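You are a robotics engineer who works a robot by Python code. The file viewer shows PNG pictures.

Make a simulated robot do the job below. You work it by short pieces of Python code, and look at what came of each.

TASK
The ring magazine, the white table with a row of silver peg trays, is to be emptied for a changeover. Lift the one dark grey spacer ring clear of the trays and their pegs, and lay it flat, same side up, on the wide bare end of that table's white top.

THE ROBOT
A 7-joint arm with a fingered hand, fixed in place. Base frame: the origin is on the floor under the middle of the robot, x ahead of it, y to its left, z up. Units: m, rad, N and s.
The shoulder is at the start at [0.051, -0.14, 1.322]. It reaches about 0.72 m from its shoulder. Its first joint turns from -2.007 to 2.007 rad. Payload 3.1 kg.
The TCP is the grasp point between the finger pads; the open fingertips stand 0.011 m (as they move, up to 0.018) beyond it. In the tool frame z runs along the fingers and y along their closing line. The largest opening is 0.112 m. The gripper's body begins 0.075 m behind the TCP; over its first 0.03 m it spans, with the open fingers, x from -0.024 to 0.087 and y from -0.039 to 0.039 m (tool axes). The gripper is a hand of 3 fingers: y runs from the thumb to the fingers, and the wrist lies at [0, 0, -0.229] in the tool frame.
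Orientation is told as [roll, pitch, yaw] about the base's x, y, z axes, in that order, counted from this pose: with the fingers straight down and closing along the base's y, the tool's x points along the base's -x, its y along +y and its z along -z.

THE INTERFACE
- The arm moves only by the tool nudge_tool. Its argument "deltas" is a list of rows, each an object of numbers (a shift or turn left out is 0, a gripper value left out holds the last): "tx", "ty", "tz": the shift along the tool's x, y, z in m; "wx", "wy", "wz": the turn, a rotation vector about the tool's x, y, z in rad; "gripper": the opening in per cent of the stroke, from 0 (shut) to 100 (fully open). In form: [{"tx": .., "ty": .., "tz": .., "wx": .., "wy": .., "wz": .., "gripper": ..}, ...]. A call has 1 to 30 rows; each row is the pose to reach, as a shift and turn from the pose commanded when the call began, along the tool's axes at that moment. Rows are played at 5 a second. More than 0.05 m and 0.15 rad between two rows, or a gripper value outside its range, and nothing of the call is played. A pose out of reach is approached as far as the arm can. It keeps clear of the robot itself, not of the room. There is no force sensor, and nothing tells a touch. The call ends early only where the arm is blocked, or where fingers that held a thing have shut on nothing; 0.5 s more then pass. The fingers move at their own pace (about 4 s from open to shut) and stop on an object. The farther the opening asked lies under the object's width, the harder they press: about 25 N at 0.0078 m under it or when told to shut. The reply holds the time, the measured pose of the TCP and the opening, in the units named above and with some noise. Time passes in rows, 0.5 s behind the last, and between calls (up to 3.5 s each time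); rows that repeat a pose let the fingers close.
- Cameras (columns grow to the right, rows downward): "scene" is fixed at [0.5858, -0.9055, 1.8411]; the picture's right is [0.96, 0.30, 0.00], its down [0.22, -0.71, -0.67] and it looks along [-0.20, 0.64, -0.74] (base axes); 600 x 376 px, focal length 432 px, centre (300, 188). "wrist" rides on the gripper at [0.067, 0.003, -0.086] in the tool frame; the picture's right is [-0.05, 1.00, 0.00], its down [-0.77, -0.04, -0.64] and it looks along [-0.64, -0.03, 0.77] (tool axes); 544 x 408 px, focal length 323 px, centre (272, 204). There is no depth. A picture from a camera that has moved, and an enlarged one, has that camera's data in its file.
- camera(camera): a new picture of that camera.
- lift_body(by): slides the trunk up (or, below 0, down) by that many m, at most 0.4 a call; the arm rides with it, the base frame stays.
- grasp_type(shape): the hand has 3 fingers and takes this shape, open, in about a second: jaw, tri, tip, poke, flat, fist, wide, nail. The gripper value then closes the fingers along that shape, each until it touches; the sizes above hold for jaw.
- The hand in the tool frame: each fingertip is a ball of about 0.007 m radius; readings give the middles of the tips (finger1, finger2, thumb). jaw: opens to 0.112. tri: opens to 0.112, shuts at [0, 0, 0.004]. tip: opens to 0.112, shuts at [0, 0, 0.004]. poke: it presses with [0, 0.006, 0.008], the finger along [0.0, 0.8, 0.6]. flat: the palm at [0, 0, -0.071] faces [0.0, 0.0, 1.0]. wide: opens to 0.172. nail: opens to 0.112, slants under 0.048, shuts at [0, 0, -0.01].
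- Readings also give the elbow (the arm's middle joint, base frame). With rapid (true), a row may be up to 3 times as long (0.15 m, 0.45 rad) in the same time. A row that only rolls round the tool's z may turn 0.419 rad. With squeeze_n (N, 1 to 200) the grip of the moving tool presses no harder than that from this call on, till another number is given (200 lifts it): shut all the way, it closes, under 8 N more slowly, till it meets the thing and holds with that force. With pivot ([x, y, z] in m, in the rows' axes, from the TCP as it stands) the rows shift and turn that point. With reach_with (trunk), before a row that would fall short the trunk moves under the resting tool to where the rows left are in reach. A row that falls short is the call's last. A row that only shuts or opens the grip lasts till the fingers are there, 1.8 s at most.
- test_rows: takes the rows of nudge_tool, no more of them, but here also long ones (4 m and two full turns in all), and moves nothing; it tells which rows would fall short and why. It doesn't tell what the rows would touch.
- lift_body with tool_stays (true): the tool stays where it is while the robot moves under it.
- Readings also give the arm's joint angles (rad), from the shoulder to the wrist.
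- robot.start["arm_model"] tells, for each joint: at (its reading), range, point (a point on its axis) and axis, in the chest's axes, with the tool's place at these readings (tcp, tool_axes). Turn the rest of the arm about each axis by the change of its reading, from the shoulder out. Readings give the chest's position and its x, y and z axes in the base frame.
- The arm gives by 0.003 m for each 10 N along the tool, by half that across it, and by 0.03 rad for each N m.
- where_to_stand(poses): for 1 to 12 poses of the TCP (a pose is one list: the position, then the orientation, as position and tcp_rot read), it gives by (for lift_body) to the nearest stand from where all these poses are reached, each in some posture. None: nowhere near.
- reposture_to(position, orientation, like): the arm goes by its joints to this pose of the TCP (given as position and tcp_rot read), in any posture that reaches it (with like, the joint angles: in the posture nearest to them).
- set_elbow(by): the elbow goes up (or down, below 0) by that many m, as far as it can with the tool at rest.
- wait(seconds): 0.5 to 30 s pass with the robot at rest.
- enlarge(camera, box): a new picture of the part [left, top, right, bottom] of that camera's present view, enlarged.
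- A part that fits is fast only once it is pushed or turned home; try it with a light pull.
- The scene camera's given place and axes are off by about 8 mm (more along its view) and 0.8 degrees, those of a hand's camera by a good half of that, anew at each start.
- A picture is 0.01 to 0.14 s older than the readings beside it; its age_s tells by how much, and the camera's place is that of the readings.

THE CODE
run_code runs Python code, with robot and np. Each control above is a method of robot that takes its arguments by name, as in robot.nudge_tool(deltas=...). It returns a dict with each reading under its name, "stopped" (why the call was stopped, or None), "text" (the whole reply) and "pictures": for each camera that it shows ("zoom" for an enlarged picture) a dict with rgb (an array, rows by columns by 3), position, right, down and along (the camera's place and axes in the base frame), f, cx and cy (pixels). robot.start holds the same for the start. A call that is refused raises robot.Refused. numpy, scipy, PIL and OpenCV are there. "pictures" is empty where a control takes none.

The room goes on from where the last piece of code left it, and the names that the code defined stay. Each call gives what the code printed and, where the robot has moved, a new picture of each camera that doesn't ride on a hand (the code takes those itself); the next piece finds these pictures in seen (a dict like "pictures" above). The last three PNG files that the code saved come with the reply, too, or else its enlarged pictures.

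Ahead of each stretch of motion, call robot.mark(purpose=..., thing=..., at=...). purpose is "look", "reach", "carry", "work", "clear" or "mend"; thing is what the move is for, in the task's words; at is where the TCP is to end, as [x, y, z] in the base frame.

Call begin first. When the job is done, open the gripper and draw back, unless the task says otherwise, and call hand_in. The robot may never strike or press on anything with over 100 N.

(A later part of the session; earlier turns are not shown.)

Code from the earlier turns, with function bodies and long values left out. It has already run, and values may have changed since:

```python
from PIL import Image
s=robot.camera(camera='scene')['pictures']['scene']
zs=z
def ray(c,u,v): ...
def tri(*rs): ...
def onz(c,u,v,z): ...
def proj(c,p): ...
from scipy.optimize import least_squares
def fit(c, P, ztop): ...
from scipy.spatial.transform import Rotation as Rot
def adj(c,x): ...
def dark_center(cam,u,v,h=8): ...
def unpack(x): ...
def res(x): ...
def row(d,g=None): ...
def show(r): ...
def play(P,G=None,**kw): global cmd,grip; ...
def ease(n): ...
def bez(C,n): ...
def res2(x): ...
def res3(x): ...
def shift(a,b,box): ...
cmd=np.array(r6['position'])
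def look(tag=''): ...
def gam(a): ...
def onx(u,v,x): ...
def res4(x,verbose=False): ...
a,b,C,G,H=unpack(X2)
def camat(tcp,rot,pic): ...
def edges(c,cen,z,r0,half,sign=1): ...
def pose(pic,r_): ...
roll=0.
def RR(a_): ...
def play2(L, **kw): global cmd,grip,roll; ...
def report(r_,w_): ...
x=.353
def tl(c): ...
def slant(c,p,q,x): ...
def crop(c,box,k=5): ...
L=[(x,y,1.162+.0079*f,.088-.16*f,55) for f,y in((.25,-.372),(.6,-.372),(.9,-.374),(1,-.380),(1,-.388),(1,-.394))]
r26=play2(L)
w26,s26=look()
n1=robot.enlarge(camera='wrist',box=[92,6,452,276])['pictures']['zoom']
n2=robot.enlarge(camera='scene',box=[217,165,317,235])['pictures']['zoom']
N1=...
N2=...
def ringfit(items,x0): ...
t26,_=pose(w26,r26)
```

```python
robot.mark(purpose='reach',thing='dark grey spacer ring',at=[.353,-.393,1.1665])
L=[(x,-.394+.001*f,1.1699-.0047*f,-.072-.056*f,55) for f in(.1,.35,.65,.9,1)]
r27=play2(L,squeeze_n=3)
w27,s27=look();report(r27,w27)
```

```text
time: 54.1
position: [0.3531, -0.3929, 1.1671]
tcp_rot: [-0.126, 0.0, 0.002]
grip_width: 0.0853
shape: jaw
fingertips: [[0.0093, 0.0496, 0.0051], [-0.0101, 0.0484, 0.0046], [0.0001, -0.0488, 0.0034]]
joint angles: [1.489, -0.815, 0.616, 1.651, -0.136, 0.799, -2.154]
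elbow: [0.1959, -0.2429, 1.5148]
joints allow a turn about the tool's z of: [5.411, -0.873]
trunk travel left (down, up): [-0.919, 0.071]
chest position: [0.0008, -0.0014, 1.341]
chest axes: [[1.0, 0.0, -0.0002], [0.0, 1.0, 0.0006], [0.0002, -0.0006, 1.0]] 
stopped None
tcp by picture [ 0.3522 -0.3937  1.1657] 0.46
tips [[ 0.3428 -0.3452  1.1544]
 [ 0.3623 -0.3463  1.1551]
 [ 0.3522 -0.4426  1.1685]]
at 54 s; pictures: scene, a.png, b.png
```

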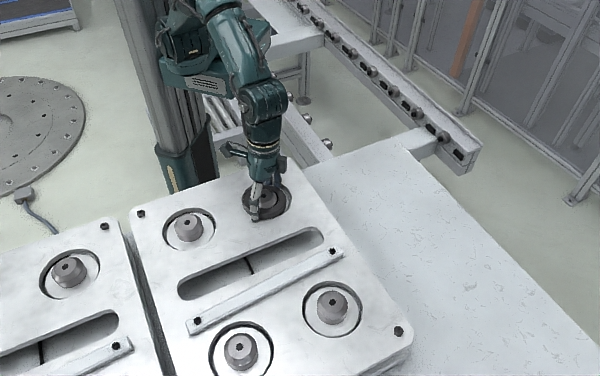

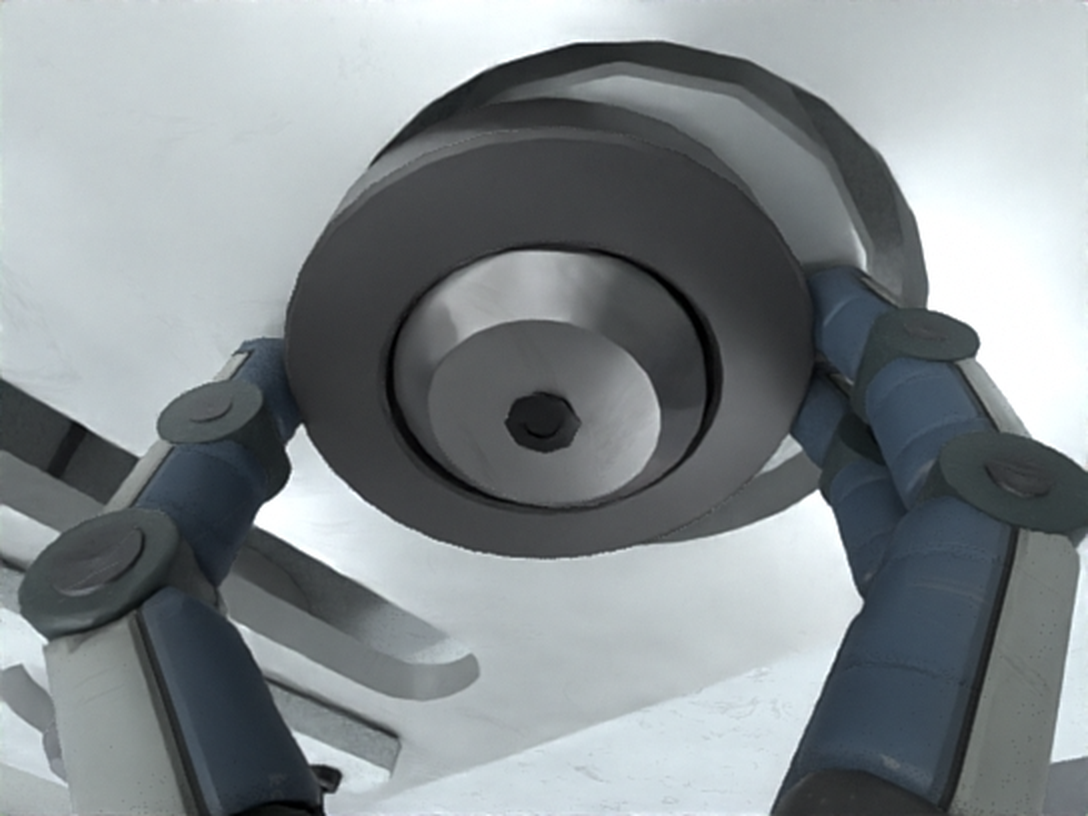

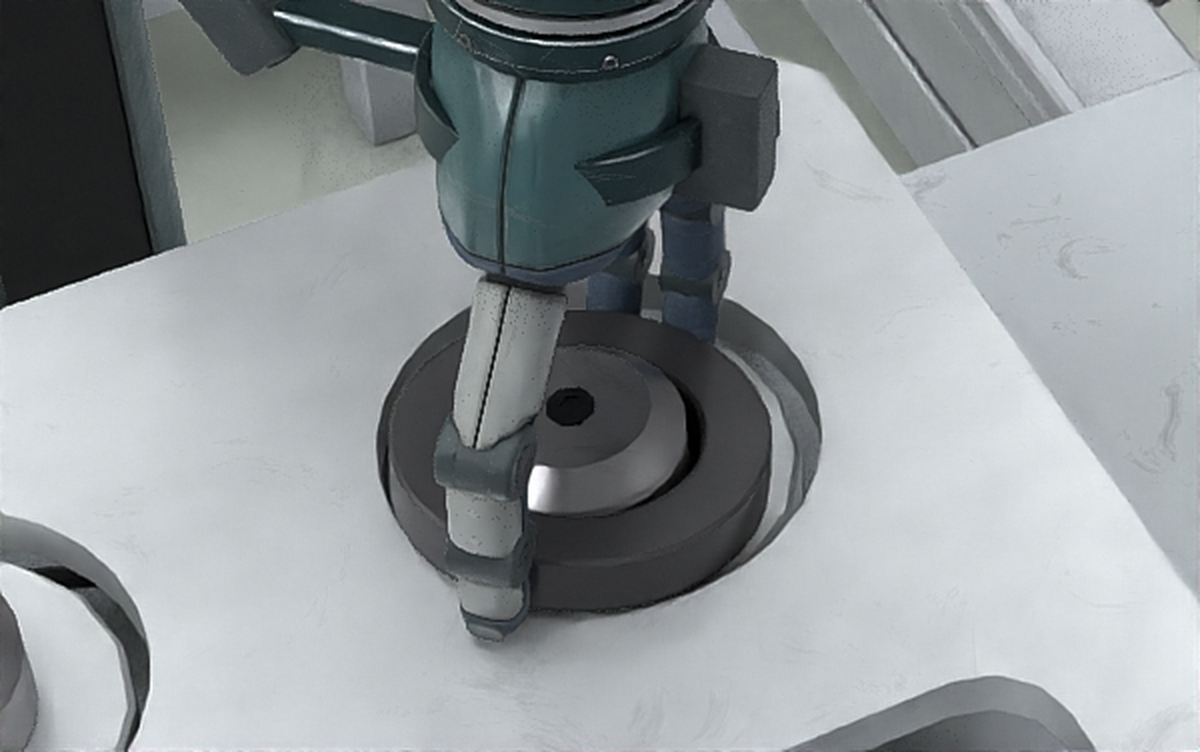

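```python
robot.mark(purpose='carry',thing='dark grey spacer ring',at=[.545,-.215,1.07])
L=[(x,-.393,1.1652,-.128,45)]+[(x,-.393,1.1655,-.128,45)]
L+=[(x,y,1.1655+.009*f,-.128+.138*f,45) for f,y in((.15,-.3928),(.45,-.3925),(.78,-.392),(.96,-.390),(1,-.386),(1,-.382),(1,-.3797))]
r28=play2(L,squeeze_n=200)
w28,s28=look();report(r28,w28)
```

```text
time: 56.5
position: [0.3536, -0.3802, 1.175]
tcp_rot: [0.004, 0.004, 0.004]
grip_width: 0.0795
shape: jaw
fingertips: [[0.0099, 0.048, 0.0049], [-0.0101, 0.0472, 0.0051], [0.0, -0.0453, 0.004]]
joint angles: [1.471, -0.761, 0.625, 1.578, 0.003, 0.942, -2.288]
elbow: [0.2014, -0.2467, 1.5148]
joints allow a turn about the tool's z of: [5.585, -0.698]
trunk travel left (down, up): [-0.919, 0.071]
chest position: [0.0001, -0.0017, 1.3415]
chest axes: [[1.0, 0.0, -0.0007], [0.0, 1.0, 0.0017], [0.0007, -0.0017, 1.0]] 
stopped None
tcp by picture [ 0.3533 -0.3811  1.1762] 0.71
tips [[ 0.3432 -0.3331  1.1715]
 [ 0.3632 -0.3338  1.1712]
 [ 0.3535 -0.4264  1.172 ]]
at 57 s; pictures: scene, a.png, b.png
```

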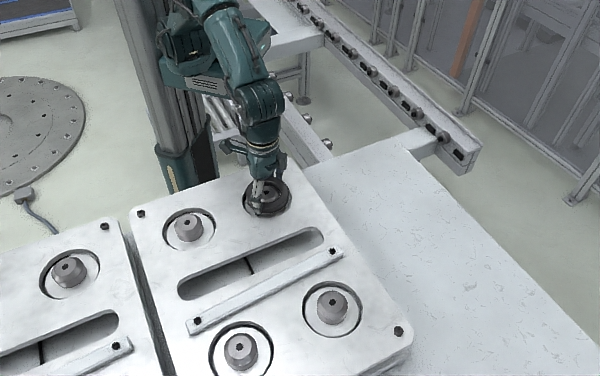

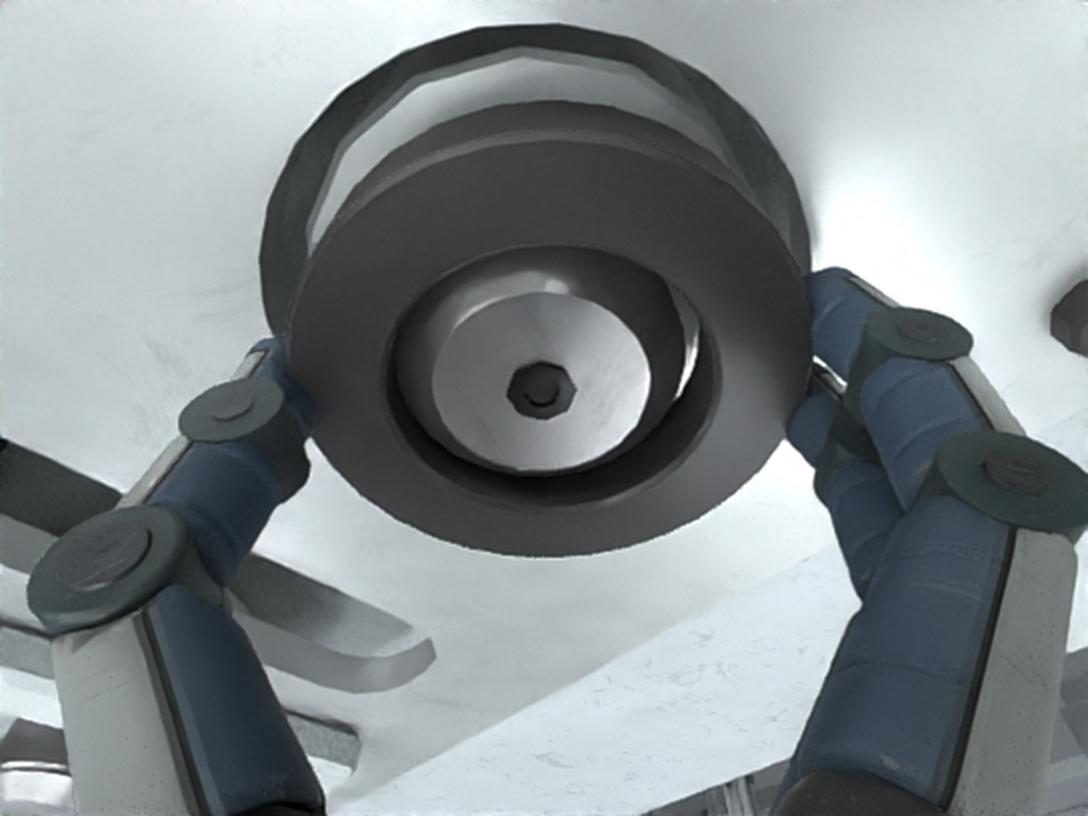

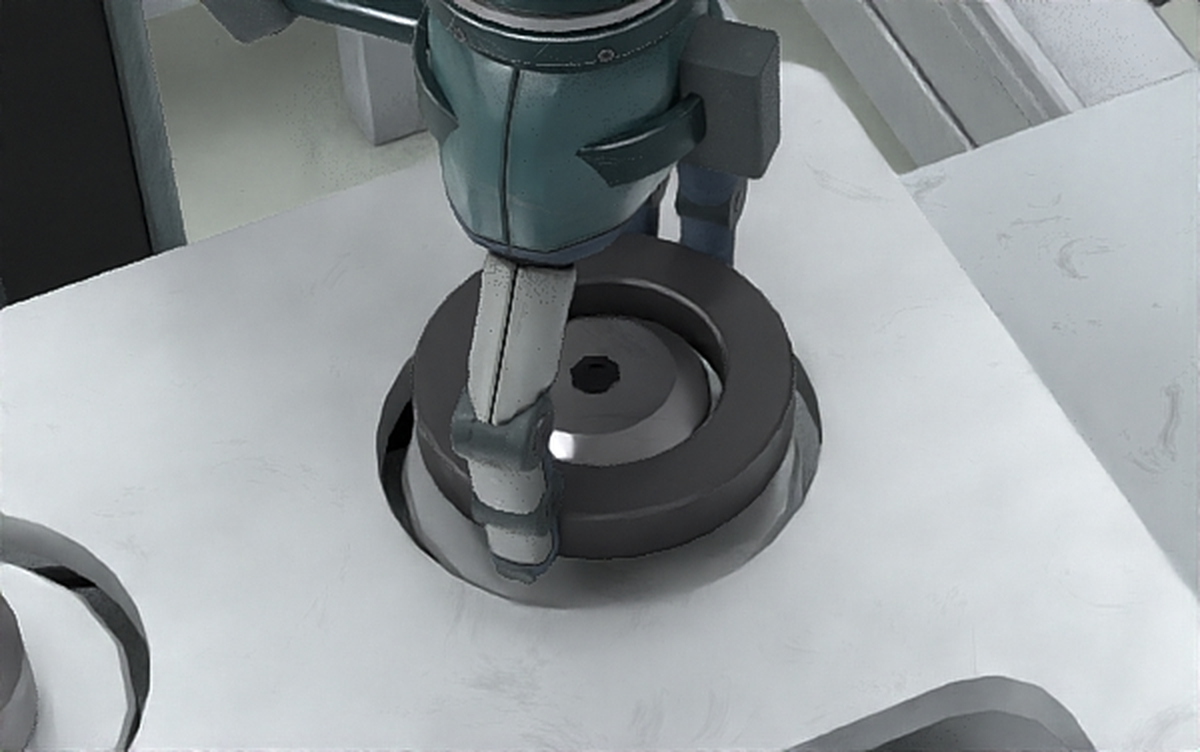

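```python
from math import comb
goal=np.array([.545,-.215,1.084])
Cb=np.array([[.353,-.381,1.195],[.353,-.381,1.255],[.545,-.215,1.28],goal])
tt=np.linspace(0,1,200)
path=np.vstack([[cmd],[[.353,-.381,1.179]],[sum(comb(3,i)*t**i*(1-t)**(3-i)*Cb[i] for i in range(4)) for t in tt]])
sl=np.r_[0,np.cumsum(np.linalg.norm(np.diff(path,axis=0),axis=1))]
P=np.array([[np.interp(e*sl[-1],sl,path[:,k]) for k in range(3)] for e in ease(20)])
print(P[:6],sl[-1])
t=robot.test_rows(deltas=[dict(zip(('tx','ty','tz'),map(float,RR(roll).T@(p-cmd)))) for p in P]);print(t['text'])
if 'every row is in reach' in t['text']:
    r29=play2([(*p,roll,45) for p in P])
    w29=robot.camera(camera='wrist')['pictures']['wrist']
    u,v=proj(adj(s,a),goal-[0,0,.005]);bx=[int(u-60),int(v-45),int(u+60),int(v+40)]
    s29=robot.enlarge(camera='scene',box=bx)['pictures']['zoom']
    Image.fromarray(w29['rgb']).resize((1088,816),Image.LANCZOS).save('a.png')
    Image.fromarray(s29['rgb']).resize((1200,752),Image.LANCZOS).save('b.png')
```

```text
[[ 0.353  -0.3805  1.1772]
 [ 0.353  -0.381   1.185 ]
 [ 0.3531 -0.3809  1.1976]
 [ 0.3586 -0.3761  1.2121]
 [ 0.3708 -0.3656  1.2239]
 [ 0.3869 -0.3517  1.2321]] 0.38292778091023993
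every row is in reach
fingertips at the last pose, as now bent (base frame): [[0.535, -0.167, 1.08], [0.555, -0.168, 1.08], [0.545, -0.261, 1.08]]
time: 61.2
position: [0.5457, -0.2145, 1.0853]
tcp_rot: [0.011, 0.002, 0.002]
grip_width: 0.0795
shape: jaw
fingertips: [[0.0099, 0.048, 0.0049], [-0.0101, 0.0472, 0.0051], [0.0, -0.0453, 0.004]]
joint angles: [0.986, -0.744, 1.042, 1.213, 0.01, 0.888, -1.822]
elbow: [0.3535, -0.1674, 1.4301]
joints allow a turn about the tool's z of: [5.061, -1.222]
trunk travel left (down, up): [-0.919, 0.071]
chest position: [0.0022, -0.0008, 1.3427]
chest axes: [[1.0, 0.0, -0.0021], [0.0, 1.0, 0.0008], [0.0021, -0.0008, 1.0]] 
stopped None
at 61 s; pictures: scene, a.png, b.png
```

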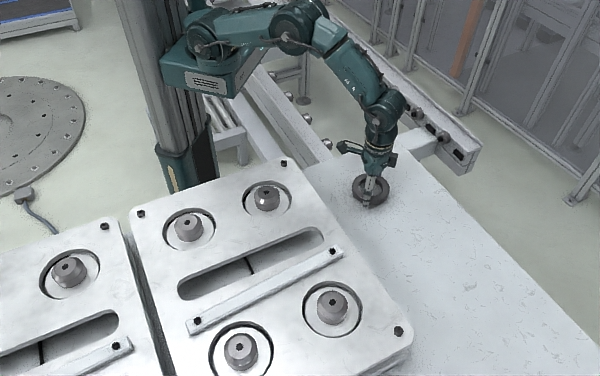

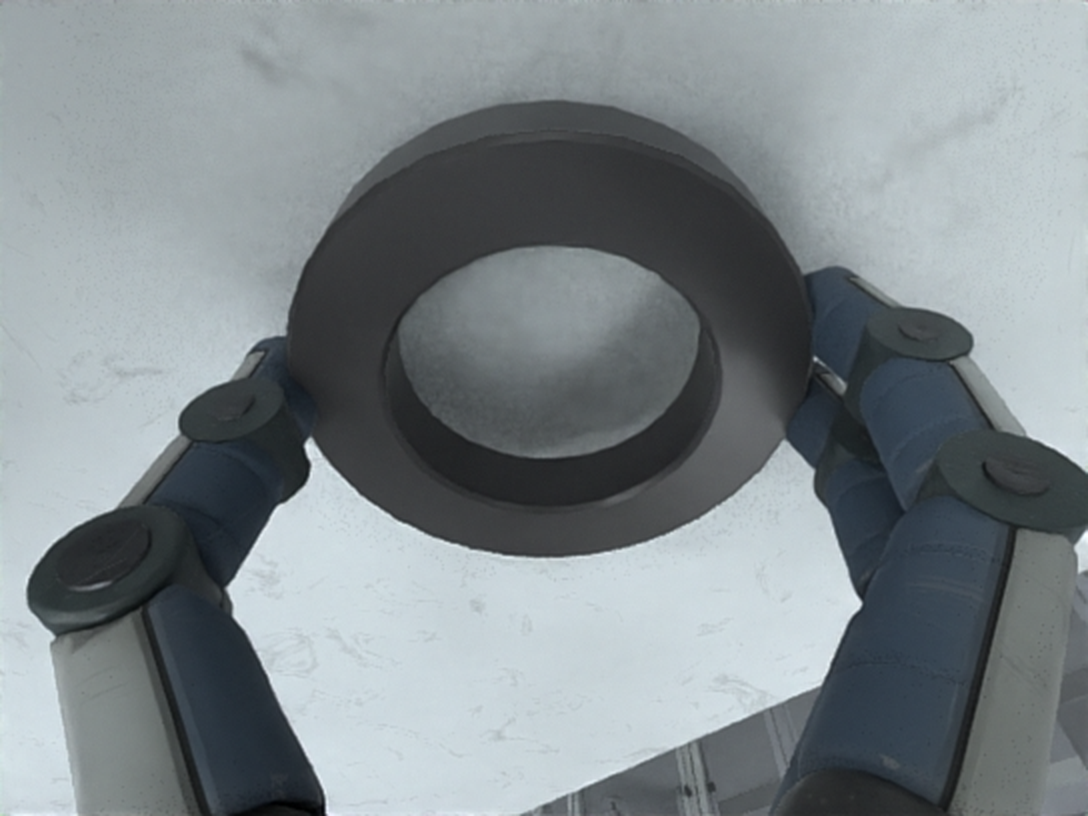

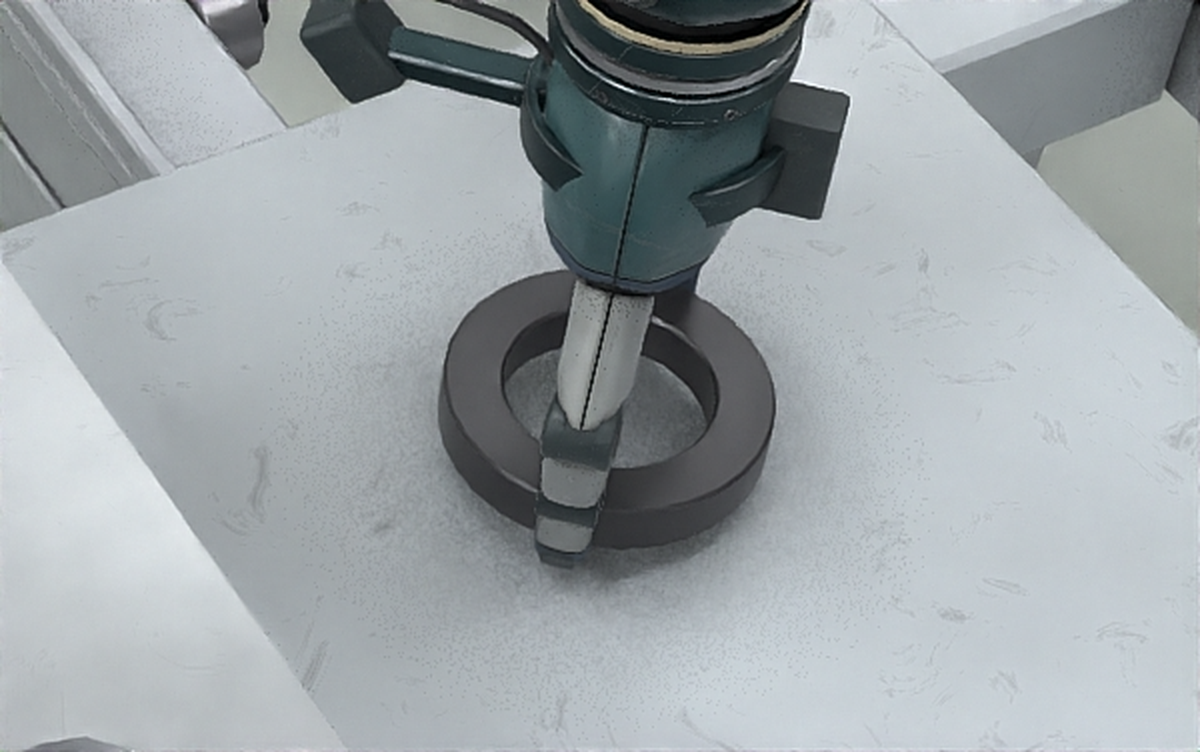

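```python
cw=camat(np.array(r29['position'])+[0,-.0005,-.0005],r29['tcp_rot'],w29);cs=adj(s29,a)
Wr=[(286,340),(305,262),(360,195),(450,145),(550,128),(650,146),(740,200),(800,275),(811,350),(785,435),(720,505),(640,544),(550,556),(450,540),(370,496),(315,435)]
Sr=[(442,385),(460,325),(510,283),(560,270),(700,297),(755,345),(776,405),(755,465),(700,502),(635,514),(520,490),(462,440)]
xw,e=ringfit([(cw,Wr,2)],[.545,-.215,1.087,0,0]);xs,e2_=ringfit([(cs,Sr,2)],[.545,-.215,1.087,0,0]);print(xw,e,xs,e2_)
d=xw[:3]-xs[:3];vv=xs[:3]-cs['position'];vv/=np.linalg.norm(vv);cs['position']=cs['position']+d-vv*(d@vv)
for p,q in(((262,60),(381,526)),((85,372),(562,718)),((477,604),(952,614)),((705,629),(1052,430))):
    print(tri(ray(cw,p[0]/2,p[1]/2),ray(cs,q[0]/2,q[1]/2)))
```

```text
[ 0.5471 -0.2148  1.0877  0.0334  0.0059] 0.5773586169576304 [ 0.5456 -0.2209  1.0899 -0.0056 -0.0013] 0.8447292954304176
(array([ 0.4981, -0.2573,  1.0613]), [np.float64(7.665826738479394e-05), np.float64(7.665826738470397e-05)])
(array([ 0.555 , -0.3096,  1.0658]), [np.float64(0.002629776483331005), np.float64(0.0026297764833308817)])
(array([ 0.6463, -0.2397,  1.0601]), [np.float64(0.0002965441398943289), np.float64(0.00029654413989452645)])
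(array([ 0.6627, -0.1695,  1.0615]), [np.float64(0.00058755532175283), np.float64(0.0005875553217525932)])
at 61 s; pictures: none, as the robot has not moved
```

```python
robot.mark(purpose='carry',thing='dark grey spacer ring',at=[.545,-.215,1.071])
c0=cmd.copy()
r30=play2([(c0[0],c0[1],c0[2]-.015*e,.008,45) for e in ease(5)])
w30=robot.camera(camera='wrist')['pictures']['wrist']
s30=robot.enlarge(camera='scene',box=bx)['pictures']['zoom']
Image.fromarray(w30['rgb']).resize((1088,816),Image.LANCZOS).save('a.png')
Image.fromarray(s30['rgb']).resize((1200,752),Image.LANCZOS).save('b.png')
```

```text
time: 62.5
position: [0.5448, -0.2153, 1.0722]
tcp_rot: [0.011, 0.0, 0.002]
grip_width: 0.0792
shape: jaw
fingertips: [[0.0099, 0.048, 0.0049], [-0.0101, 0.0472, 0.0051], [0.0, -0.0453, 0.004]]
joint angles: [0.983, -0.738, 1.073, 1.21, 0.014, 0.859, -1.826]
elbow: [0.3552, -0.1688, 1.4268]
joints allow a turn about the tool's z of: [5.061, -1.222]
trunk travel left (down, up): [-0.919, 0.071]
chest position: [0.0017, -0.001, 1.3433]
chest axes: [[1.0, 0.0, -0.0016], [0.0, 1.0, 0.0007], [0.0016, -0.0007, 1.0]] 
stopped None
at 63 s; pictures: scene, a.png, b.png
```

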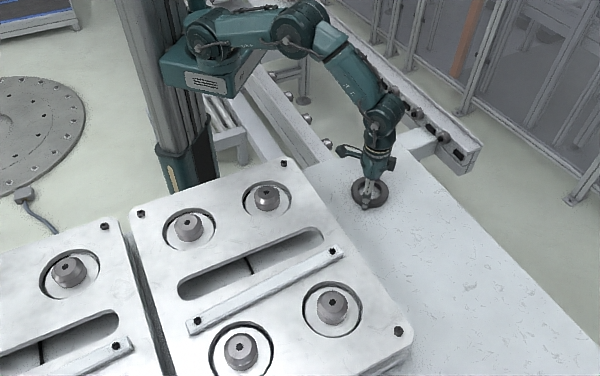

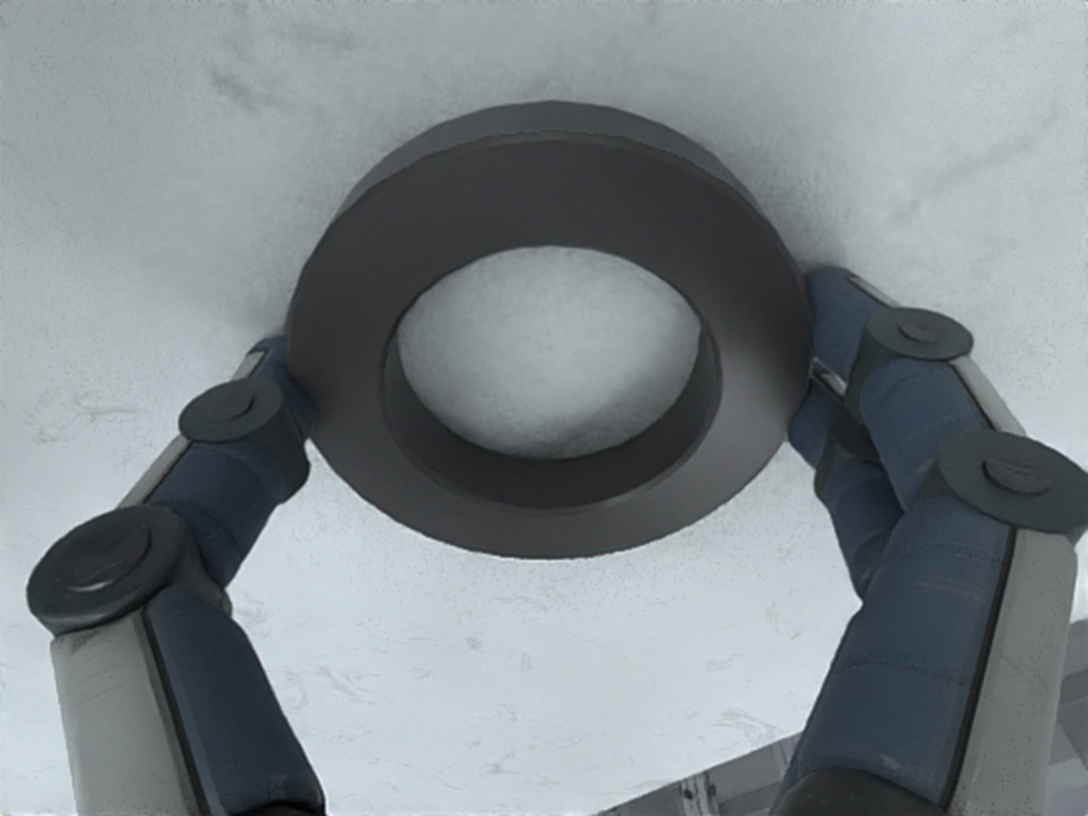

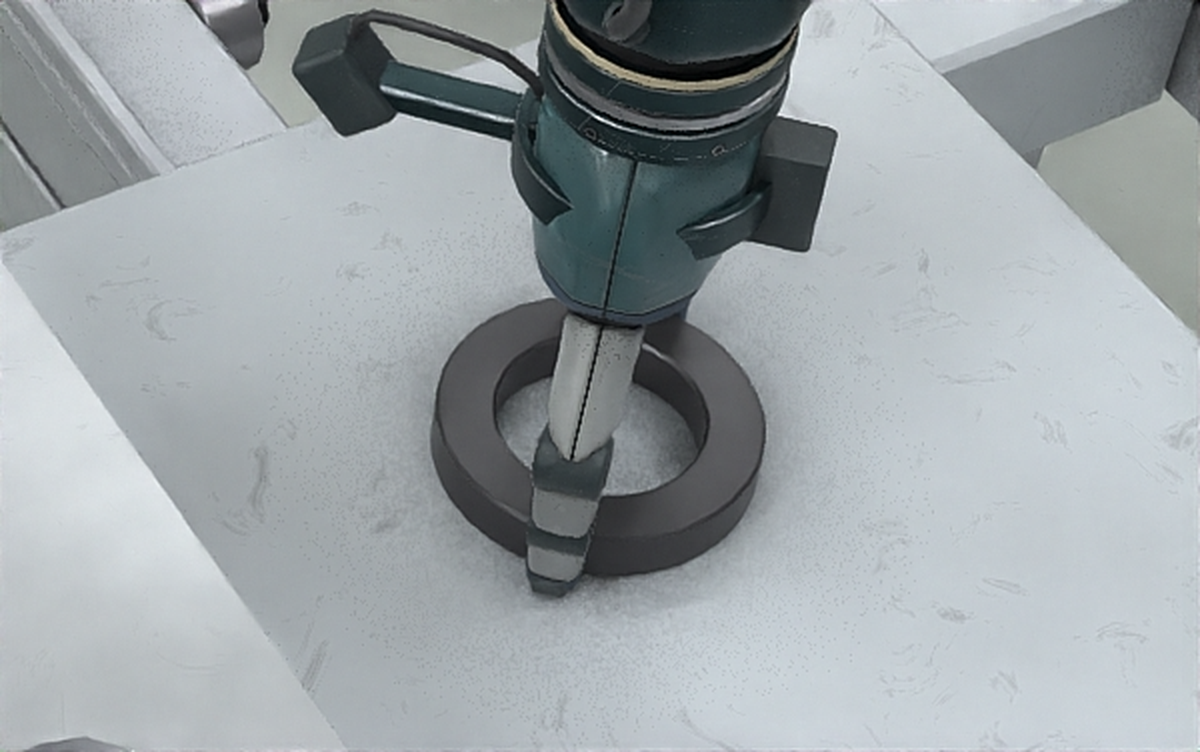

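```python
robot.mark(purpose='clear',thing='dark grey spacer ring',at=[.51,-.21,1.22])
c0=cmd.copy()
L=[(c0[0],c0[1],c0[2]+d,roll,100) for d in(.0005,.001,.0015,.002)]
L+=[(*p,roll,100) for p in bez([c0+[0,0,.002],c0+[0,0,.1],[.51,-.21,1.22]],9)]
r31=play2(L)
w31=robot.camera(camera='wrist')['pictures']['wrist']
s31=robot.enlarge(camera='scene',box=bx)['pictures']['zoom']
sf=robot.camera(camera='scene')['pictures']['scene']
zf=robot.enlarge(camera='scene',box=[217,165,317,235])['pictures']['zoom']
Image.fromarray(w31['rgb']).resize((1088,816),Image.LANCZOS).save('a.png')
Image.fromarray(np.hstack([s31['rgb'],zf['rgb']])).save('b.png')
Image.fromarray(np.hstack([s['rgb'],sf['rgb']])).save('c.png')
print('peg shift px',shift(zs,zf,(272,128,318,165)))
```

```text
time: 66.4
position: [0.5101, -0.2094, 1.2208]
tcp_rot: [0.009, 0.002, 0.002]
grip_width: 0.1115
shape: jaw
fingertips: [[0.0094, 0.063, 0.005], [-0.0103, 0.063, 0.0041], [-0.0004, -0.064, 0.0027]]
joint angles: [1.058, -0.827, 0.646, 1.332, 0.009, 1.168, -1.808]
elbow: [0.2943, -0.161, 1.5121]
joints allow a turn about the tool's z of: [5.061, -1.222]
trunk travel left (down, up): [-0.919, 0.071]
chest position: [0.0023, -0.0004, 1.3405]
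chest axes: [[1.0, 0.0, -0.0013], [0.0, 1.0, 0.0005], [0.0013, -0.0005, 1.0]] 
stopped None
peg shift px [3.2063 0.1716]
at 66 s; pictures: scene, a.png, b.png, c.png
```

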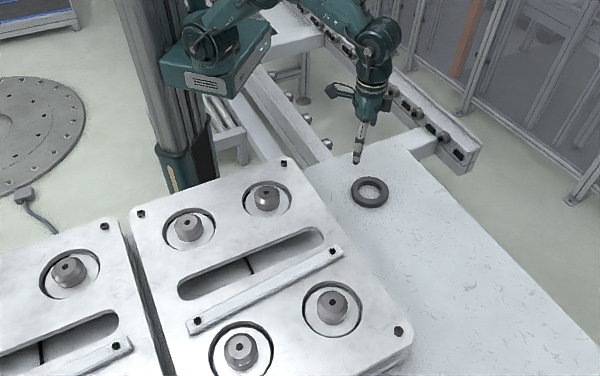

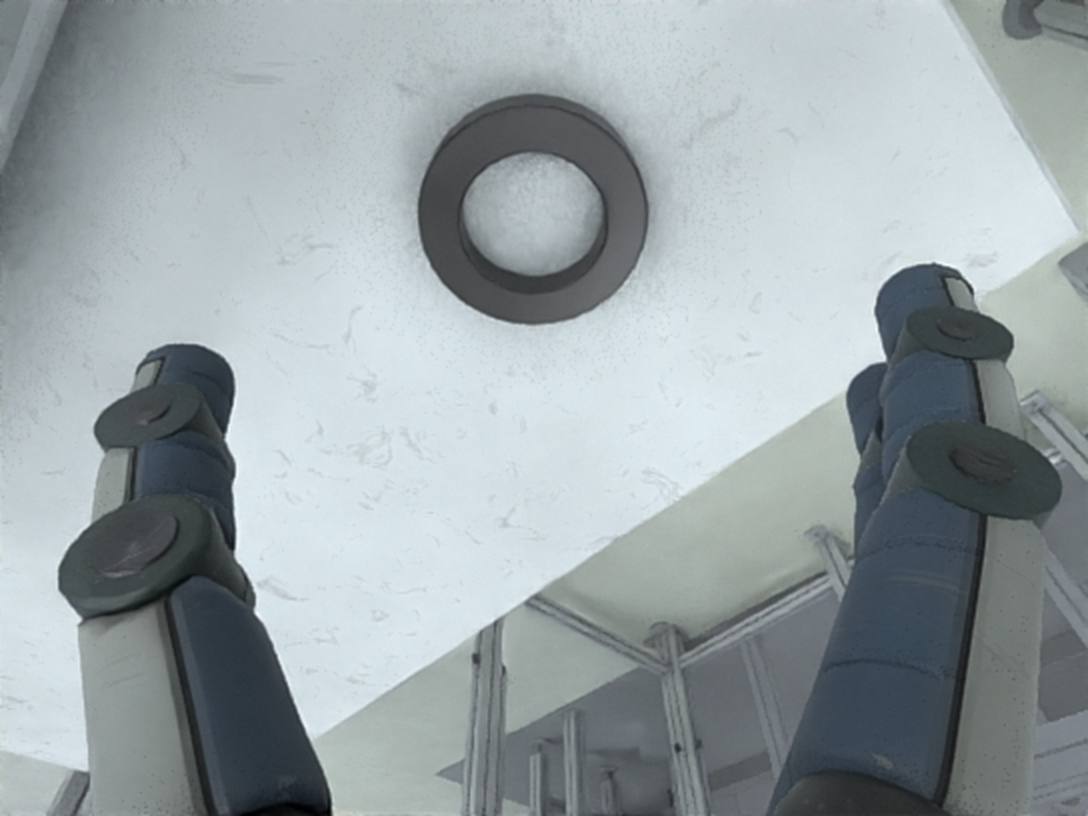

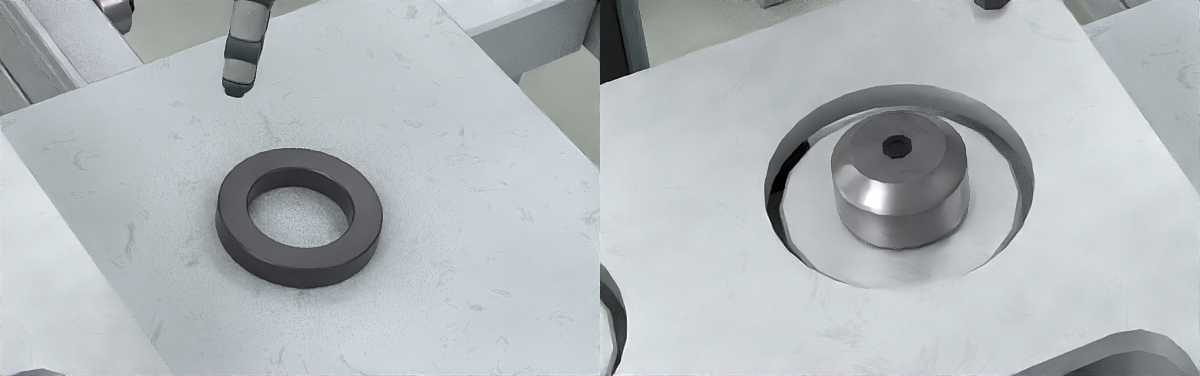

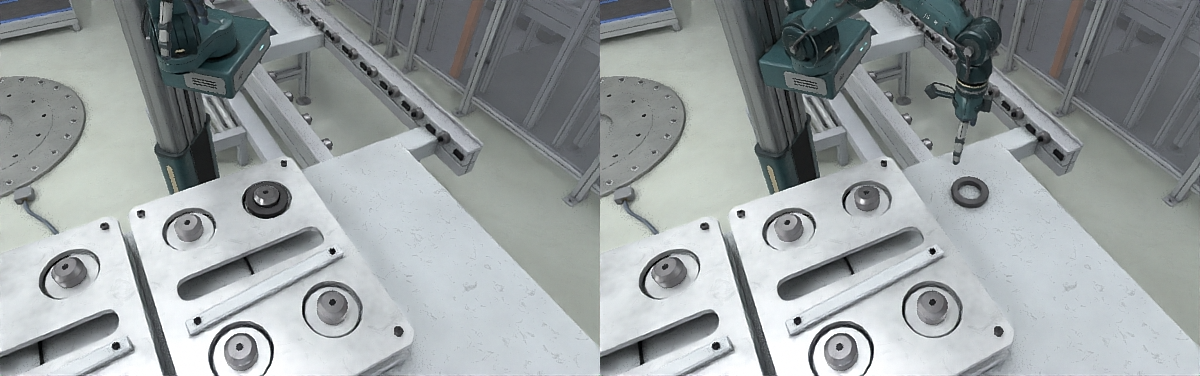

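Request:
hand_in()

```text
Handed in.
```

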